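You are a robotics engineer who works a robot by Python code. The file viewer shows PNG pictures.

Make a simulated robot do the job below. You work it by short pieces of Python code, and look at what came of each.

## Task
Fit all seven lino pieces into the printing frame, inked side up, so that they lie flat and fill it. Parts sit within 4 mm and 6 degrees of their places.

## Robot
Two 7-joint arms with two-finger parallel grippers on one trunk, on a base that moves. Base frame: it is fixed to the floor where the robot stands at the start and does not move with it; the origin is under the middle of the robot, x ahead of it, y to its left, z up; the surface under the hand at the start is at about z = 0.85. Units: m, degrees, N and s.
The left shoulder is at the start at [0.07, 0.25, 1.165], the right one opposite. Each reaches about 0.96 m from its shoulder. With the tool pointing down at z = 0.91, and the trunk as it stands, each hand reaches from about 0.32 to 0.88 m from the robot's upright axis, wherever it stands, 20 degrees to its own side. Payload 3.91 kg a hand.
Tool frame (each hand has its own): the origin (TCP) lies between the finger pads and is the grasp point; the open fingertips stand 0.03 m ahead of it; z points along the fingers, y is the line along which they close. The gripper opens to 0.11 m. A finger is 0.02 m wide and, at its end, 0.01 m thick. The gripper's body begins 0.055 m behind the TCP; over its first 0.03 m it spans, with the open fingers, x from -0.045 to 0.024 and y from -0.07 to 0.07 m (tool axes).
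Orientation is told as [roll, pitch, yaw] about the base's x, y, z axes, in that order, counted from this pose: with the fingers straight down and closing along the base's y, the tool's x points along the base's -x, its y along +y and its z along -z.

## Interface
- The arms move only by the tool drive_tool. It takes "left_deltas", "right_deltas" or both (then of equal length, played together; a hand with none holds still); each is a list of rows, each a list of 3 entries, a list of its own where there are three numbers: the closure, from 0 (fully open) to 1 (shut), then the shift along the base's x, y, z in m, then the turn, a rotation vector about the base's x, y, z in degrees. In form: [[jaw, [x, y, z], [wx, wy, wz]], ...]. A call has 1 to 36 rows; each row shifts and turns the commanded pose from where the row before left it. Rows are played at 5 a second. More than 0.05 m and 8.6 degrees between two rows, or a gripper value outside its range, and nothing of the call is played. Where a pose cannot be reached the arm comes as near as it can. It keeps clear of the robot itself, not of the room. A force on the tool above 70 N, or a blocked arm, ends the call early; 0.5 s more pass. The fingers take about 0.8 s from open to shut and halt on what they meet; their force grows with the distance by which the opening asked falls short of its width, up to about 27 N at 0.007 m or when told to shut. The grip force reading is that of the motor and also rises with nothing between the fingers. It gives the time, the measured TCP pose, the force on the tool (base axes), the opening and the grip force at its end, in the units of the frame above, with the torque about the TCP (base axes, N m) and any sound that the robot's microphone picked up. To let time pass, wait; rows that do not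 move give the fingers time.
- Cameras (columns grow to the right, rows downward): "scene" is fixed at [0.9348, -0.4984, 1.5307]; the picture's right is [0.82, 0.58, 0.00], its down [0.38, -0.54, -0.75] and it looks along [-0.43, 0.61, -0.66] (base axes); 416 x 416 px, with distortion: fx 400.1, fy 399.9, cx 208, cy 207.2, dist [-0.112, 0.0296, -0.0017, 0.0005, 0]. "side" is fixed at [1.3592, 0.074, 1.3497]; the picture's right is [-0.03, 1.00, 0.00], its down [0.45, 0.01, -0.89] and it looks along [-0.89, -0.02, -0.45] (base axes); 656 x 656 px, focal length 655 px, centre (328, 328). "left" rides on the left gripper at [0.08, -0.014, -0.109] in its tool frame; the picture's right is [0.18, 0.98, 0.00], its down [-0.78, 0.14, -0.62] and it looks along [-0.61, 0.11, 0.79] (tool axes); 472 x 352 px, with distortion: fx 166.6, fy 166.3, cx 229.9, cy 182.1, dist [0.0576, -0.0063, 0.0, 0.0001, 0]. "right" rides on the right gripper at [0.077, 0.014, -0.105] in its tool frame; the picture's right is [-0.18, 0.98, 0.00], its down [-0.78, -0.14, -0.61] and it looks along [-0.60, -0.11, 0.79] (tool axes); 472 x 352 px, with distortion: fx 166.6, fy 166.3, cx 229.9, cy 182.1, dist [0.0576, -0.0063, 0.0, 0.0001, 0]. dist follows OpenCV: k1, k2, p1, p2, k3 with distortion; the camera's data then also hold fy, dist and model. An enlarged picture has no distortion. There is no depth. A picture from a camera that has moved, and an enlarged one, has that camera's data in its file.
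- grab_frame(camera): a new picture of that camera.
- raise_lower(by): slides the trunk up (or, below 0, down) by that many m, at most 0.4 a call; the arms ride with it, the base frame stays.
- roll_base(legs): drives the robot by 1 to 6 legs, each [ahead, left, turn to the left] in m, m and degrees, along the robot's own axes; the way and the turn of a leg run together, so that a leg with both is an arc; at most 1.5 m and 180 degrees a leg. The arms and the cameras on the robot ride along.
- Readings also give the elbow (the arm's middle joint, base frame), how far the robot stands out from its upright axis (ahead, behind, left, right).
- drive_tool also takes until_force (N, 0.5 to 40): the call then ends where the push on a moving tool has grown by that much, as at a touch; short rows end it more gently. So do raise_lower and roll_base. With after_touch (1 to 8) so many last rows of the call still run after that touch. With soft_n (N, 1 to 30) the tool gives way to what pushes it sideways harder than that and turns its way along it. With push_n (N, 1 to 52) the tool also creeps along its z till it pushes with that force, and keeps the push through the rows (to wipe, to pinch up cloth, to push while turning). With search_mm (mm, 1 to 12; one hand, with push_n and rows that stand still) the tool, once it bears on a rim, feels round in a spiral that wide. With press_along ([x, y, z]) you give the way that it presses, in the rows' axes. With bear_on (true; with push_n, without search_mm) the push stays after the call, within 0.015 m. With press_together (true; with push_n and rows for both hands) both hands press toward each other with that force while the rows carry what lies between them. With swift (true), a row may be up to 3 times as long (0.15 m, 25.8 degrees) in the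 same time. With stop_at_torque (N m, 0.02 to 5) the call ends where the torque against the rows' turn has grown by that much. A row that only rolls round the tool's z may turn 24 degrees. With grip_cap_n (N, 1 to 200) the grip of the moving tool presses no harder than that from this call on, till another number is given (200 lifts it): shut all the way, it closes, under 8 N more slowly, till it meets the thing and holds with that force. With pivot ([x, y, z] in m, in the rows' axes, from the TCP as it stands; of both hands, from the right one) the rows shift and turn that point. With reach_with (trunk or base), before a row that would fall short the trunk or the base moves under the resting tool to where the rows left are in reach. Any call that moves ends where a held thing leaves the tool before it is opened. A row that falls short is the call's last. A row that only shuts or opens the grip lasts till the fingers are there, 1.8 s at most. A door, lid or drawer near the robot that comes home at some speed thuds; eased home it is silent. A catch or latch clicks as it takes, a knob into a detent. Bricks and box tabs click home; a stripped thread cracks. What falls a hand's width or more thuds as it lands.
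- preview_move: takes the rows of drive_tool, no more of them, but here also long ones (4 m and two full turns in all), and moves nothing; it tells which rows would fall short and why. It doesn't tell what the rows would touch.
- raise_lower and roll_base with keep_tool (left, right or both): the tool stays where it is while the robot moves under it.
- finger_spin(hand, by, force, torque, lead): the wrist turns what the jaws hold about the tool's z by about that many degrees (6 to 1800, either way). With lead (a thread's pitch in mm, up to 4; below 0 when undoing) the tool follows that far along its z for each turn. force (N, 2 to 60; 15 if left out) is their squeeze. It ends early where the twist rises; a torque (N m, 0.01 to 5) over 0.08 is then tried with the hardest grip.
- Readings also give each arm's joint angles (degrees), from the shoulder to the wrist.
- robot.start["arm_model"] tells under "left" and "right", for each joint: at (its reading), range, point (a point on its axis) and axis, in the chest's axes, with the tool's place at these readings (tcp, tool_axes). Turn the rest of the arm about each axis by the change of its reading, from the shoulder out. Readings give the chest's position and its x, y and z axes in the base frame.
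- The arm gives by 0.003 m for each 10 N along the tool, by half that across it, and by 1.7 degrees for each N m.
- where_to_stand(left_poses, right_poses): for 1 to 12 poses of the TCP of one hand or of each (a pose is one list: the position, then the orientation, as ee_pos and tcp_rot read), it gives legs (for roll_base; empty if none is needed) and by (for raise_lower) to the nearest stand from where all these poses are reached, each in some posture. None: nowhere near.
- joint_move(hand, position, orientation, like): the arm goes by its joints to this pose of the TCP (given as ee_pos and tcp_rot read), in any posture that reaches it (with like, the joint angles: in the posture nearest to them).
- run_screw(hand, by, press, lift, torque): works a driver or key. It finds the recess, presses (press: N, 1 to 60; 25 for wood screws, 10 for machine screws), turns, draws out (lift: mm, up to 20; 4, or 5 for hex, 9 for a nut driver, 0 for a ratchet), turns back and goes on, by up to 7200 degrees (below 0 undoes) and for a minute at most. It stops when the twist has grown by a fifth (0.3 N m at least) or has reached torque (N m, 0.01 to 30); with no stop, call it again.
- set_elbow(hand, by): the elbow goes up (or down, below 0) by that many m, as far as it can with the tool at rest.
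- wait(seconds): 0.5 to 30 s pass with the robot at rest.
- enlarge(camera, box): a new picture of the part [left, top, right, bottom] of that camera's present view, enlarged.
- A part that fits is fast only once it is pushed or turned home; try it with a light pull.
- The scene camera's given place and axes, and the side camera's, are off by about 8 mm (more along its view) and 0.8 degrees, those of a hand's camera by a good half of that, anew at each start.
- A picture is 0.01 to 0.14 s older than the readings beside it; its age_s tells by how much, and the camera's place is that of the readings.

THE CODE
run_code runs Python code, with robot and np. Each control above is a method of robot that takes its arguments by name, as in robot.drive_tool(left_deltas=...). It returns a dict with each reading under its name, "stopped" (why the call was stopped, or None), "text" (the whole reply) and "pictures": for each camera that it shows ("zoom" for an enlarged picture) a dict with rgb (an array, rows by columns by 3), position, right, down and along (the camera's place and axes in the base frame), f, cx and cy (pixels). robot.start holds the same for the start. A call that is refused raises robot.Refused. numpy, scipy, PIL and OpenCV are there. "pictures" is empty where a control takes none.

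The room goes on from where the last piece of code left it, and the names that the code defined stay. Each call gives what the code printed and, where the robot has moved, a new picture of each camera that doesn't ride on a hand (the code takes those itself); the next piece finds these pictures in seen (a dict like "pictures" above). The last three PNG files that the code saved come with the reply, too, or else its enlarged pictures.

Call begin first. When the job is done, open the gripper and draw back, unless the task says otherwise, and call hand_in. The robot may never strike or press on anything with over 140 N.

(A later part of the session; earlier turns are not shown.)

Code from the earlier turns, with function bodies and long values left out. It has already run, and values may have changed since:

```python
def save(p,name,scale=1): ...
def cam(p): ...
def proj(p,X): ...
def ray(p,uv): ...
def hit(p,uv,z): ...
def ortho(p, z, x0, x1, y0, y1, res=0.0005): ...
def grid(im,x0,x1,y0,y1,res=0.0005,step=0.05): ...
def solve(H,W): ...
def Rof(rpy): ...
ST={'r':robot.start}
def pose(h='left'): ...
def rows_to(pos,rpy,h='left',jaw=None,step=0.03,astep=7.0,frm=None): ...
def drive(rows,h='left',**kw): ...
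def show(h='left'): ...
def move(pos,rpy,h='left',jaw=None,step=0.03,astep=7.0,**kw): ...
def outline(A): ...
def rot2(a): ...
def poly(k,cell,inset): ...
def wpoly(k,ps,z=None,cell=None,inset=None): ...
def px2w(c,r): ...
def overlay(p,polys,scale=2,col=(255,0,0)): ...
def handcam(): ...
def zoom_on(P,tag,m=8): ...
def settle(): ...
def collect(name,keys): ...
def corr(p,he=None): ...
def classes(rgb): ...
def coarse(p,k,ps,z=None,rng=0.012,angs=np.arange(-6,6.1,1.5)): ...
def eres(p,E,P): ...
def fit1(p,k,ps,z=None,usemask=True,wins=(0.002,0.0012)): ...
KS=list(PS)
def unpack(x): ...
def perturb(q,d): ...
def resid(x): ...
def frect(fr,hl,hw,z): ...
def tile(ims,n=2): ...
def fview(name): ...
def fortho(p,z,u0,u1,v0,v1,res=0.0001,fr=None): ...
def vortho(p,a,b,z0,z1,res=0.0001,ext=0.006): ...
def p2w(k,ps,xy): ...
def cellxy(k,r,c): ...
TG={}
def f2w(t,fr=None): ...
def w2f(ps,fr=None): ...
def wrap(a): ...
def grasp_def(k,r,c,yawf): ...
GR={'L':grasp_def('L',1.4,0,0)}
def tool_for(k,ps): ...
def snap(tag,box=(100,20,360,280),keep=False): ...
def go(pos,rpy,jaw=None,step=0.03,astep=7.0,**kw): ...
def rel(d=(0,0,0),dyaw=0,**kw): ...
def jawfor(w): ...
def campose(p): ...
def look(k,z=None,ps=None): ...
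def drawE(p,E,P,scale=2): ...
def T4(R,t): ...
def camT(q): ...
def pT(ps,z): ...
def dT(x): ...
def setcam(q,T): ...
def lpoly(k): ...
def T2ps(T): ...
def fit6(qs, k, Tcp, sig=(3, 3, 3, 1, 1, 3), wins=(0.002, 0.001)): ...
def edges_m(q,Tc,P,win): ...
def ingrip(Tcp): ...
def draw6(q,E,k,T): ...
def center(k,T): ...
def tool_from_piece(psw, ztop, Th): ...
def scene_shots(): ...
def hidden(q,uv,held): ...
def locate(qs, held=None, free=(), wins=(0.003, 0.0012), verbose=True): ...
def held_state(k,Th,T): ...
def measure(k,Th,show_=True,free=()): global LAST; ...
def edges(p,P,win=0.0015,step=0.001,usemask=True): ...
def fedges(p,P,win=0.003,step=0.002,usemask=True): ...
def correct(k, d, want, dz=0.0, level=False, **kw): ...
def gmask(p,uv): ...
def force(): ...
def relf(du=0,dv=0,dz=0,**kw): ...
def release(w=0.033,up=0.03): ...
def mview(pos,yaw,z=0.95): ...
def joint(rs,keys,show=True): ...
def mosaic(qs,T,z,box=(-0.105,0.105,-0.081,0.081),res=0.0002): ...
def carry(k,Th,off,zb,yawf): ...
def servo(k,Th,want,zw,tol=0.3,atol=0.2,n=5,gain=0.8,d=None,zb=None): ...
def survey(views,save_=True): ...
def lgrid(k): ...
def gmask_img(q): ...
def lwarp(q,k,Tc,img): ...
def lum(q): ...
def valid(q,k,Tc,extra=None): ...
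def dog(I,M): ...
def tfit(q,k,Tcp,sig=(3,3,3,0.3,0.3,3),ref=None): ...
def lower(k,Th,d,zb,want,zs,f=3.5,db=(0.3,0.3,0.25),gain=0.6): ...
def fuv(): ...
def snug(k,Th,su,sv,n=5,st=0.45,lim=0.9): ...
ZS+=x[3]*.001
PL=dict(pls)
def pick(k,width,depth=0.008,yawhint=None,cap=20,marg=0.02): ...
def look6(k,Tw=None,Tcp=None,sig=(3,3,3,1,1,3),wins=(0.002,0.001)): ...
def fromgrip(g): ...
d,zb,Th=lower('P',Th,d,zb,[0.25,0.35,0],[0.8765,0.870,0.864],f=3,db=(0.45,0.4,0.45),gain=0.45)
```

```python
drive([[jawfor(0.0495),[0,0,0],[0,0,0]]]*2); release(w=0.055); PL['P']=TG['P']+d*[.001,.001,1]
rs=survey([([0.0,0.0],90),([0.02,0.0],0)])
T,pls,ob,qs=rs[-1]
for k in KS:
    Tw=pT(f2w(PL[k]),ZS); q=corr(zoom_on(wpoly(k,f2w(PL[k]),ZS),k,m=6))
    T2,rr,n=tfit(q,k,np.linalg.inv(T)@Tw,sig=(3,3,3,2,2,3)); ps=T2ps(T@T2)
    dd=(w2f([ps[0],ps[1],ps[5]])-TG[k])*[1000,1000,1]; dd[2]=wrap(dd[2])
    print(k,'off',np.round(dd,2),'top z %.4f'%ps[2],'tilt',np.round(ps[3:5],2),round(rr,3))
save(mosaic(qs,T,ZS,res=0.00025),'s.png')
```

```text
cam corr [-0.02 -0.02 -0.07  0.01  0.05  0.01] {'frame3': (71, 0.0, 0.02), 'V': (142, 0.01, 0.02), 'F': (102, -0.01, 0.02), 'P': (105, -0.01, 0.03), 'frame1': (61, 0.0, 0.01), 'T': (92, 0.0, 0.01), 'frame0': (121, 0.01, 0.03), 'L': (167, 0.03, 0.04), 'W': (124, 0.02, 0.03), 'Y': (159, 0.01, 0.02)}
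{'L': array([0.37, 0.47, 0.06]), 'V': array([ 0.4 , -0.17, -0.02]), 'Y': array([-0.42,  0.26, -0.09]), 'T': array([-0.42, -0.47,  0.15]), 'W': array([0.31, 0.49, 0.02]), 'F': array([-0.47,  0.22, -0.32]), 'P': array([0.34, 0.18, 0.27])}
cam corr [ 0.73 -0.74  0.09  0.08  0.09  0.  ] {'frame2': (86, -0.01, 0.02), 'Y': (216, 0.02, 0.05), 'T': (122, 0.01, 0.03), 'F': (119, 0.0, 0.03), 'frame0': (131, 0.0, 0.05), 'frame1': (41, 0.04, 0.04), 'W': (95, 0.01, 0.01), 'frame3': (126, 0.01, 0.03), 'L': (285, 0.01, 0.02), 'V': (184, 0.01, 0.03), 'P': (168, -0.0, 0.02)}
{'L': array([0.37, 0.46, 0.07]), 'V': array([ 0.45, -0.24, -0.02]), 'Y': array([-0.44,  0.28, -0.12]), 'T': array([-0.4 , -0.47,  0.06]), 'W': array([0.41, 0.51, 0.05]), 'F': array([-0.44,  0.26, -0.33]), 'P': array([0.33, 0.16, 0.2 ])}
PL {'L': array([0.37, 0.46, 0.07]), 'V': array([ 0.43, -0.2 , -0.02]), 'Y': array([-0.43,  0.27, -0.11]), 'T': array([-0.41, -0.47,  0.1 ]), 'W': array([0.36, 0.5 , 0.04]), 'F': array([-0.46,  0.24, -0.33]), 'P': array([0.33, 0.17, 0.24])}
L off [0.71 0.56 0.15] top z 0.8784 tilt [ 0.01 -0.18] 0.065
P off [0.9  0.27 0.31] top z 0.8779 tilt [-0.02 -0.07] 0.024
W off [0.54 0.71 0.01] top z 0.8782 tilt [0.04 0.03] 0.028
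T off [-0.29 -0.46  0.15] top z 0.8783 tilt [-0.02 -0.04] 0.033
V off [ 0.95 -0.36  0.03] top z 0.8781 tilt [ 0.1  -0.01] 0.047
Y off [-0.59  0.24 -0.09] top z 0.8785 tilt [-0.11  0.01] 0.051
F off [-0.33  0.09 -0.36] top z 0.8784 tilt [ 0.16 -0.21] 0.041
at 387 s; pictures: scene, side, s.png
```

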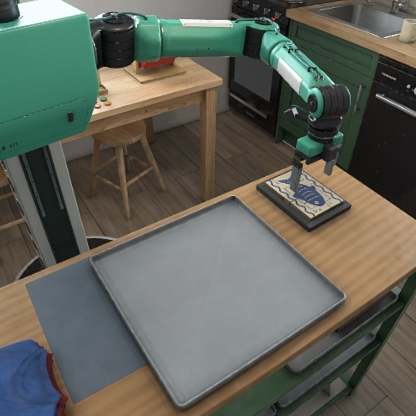

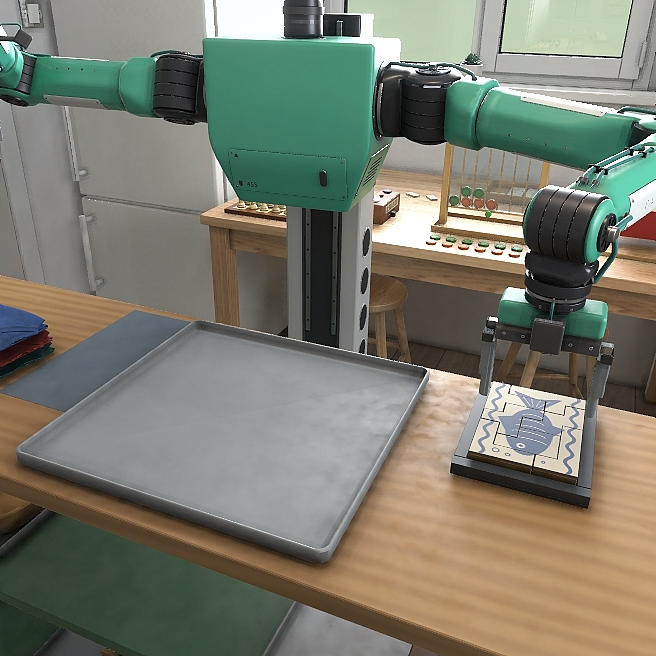

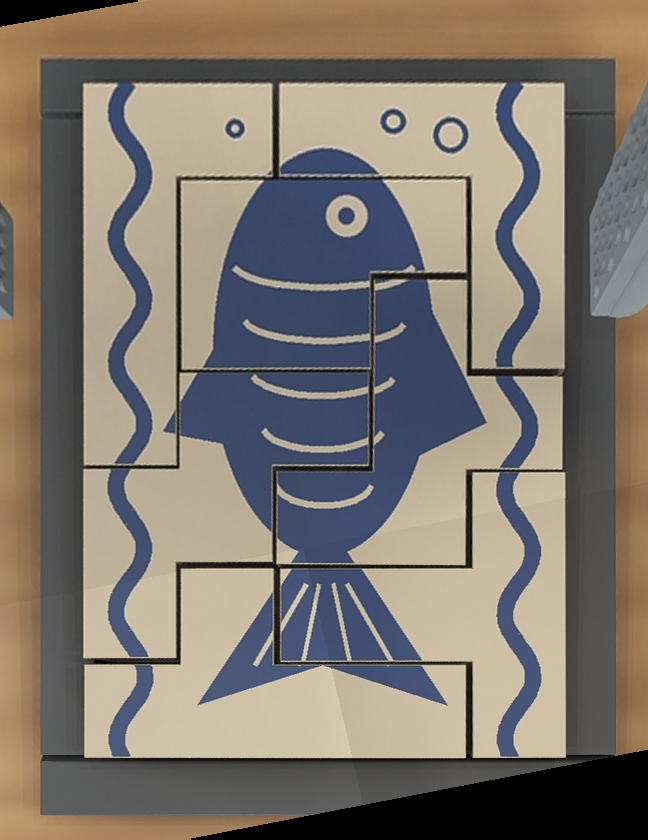

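```python
rel([0,0,0.08],jaw=0.0); go([0.58,0.30,1.10],[0,0,-17],jaw=0.0); ST['r']=robot.wait(seconds=2); show(); show('right')
z=robot.enlarge(camera='side',box=[420,350,620,550])['pictures']['zoom']; save(z,'fin.png')
```

```text
t 391.3 pos [0.5774, 0.3027, 1.0989] rot [0.1, -0.1, -16.9] F [-0.3, -0.7, -0.6] T [0.01, 0.03, 0.01] w 0.1102 g 0.1 q [88.5, 79.8, -70.1, 113.4, 97.0, -106.9, 34.5]
t 391.3 pos [0.2068, -0.5646, 1.1537] rot [0.2, 0.0, -46.7] F [0.7, 0.4, -0.6] T [0.04, 0.02, -0.01] w 0.1098 g 0.1 q [109.6, 92.4, -79.3, 122.8, -73.1, 115.2, -115.9]
at 391 s; pictures: scene, side, fin.png
```

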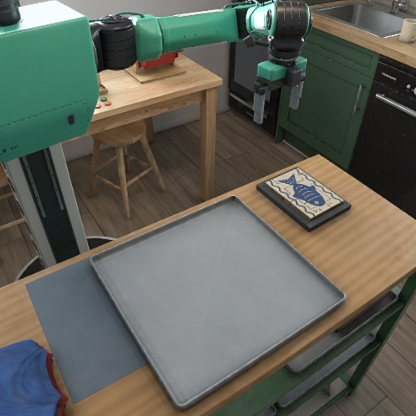

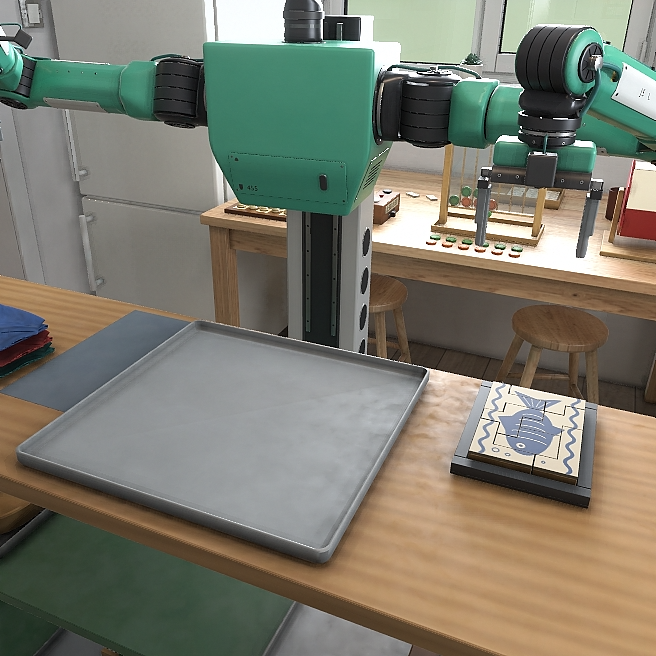

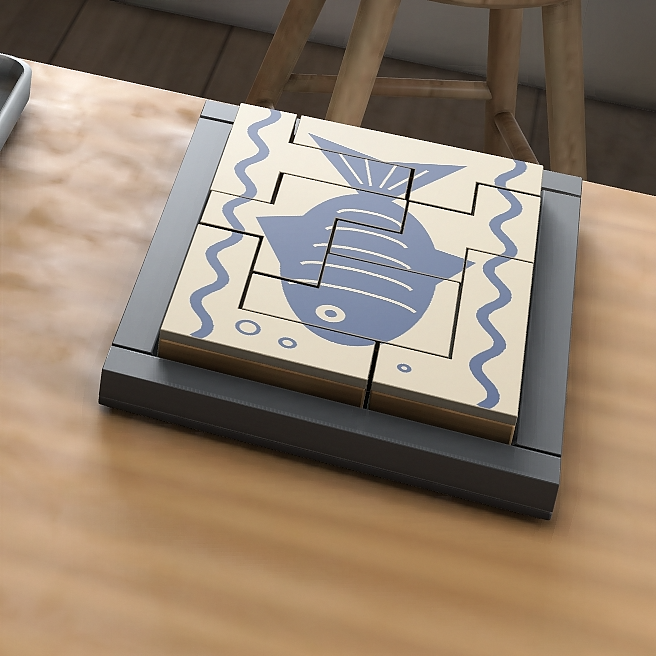

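Request:
hand_in()

```text
Handed in.
```

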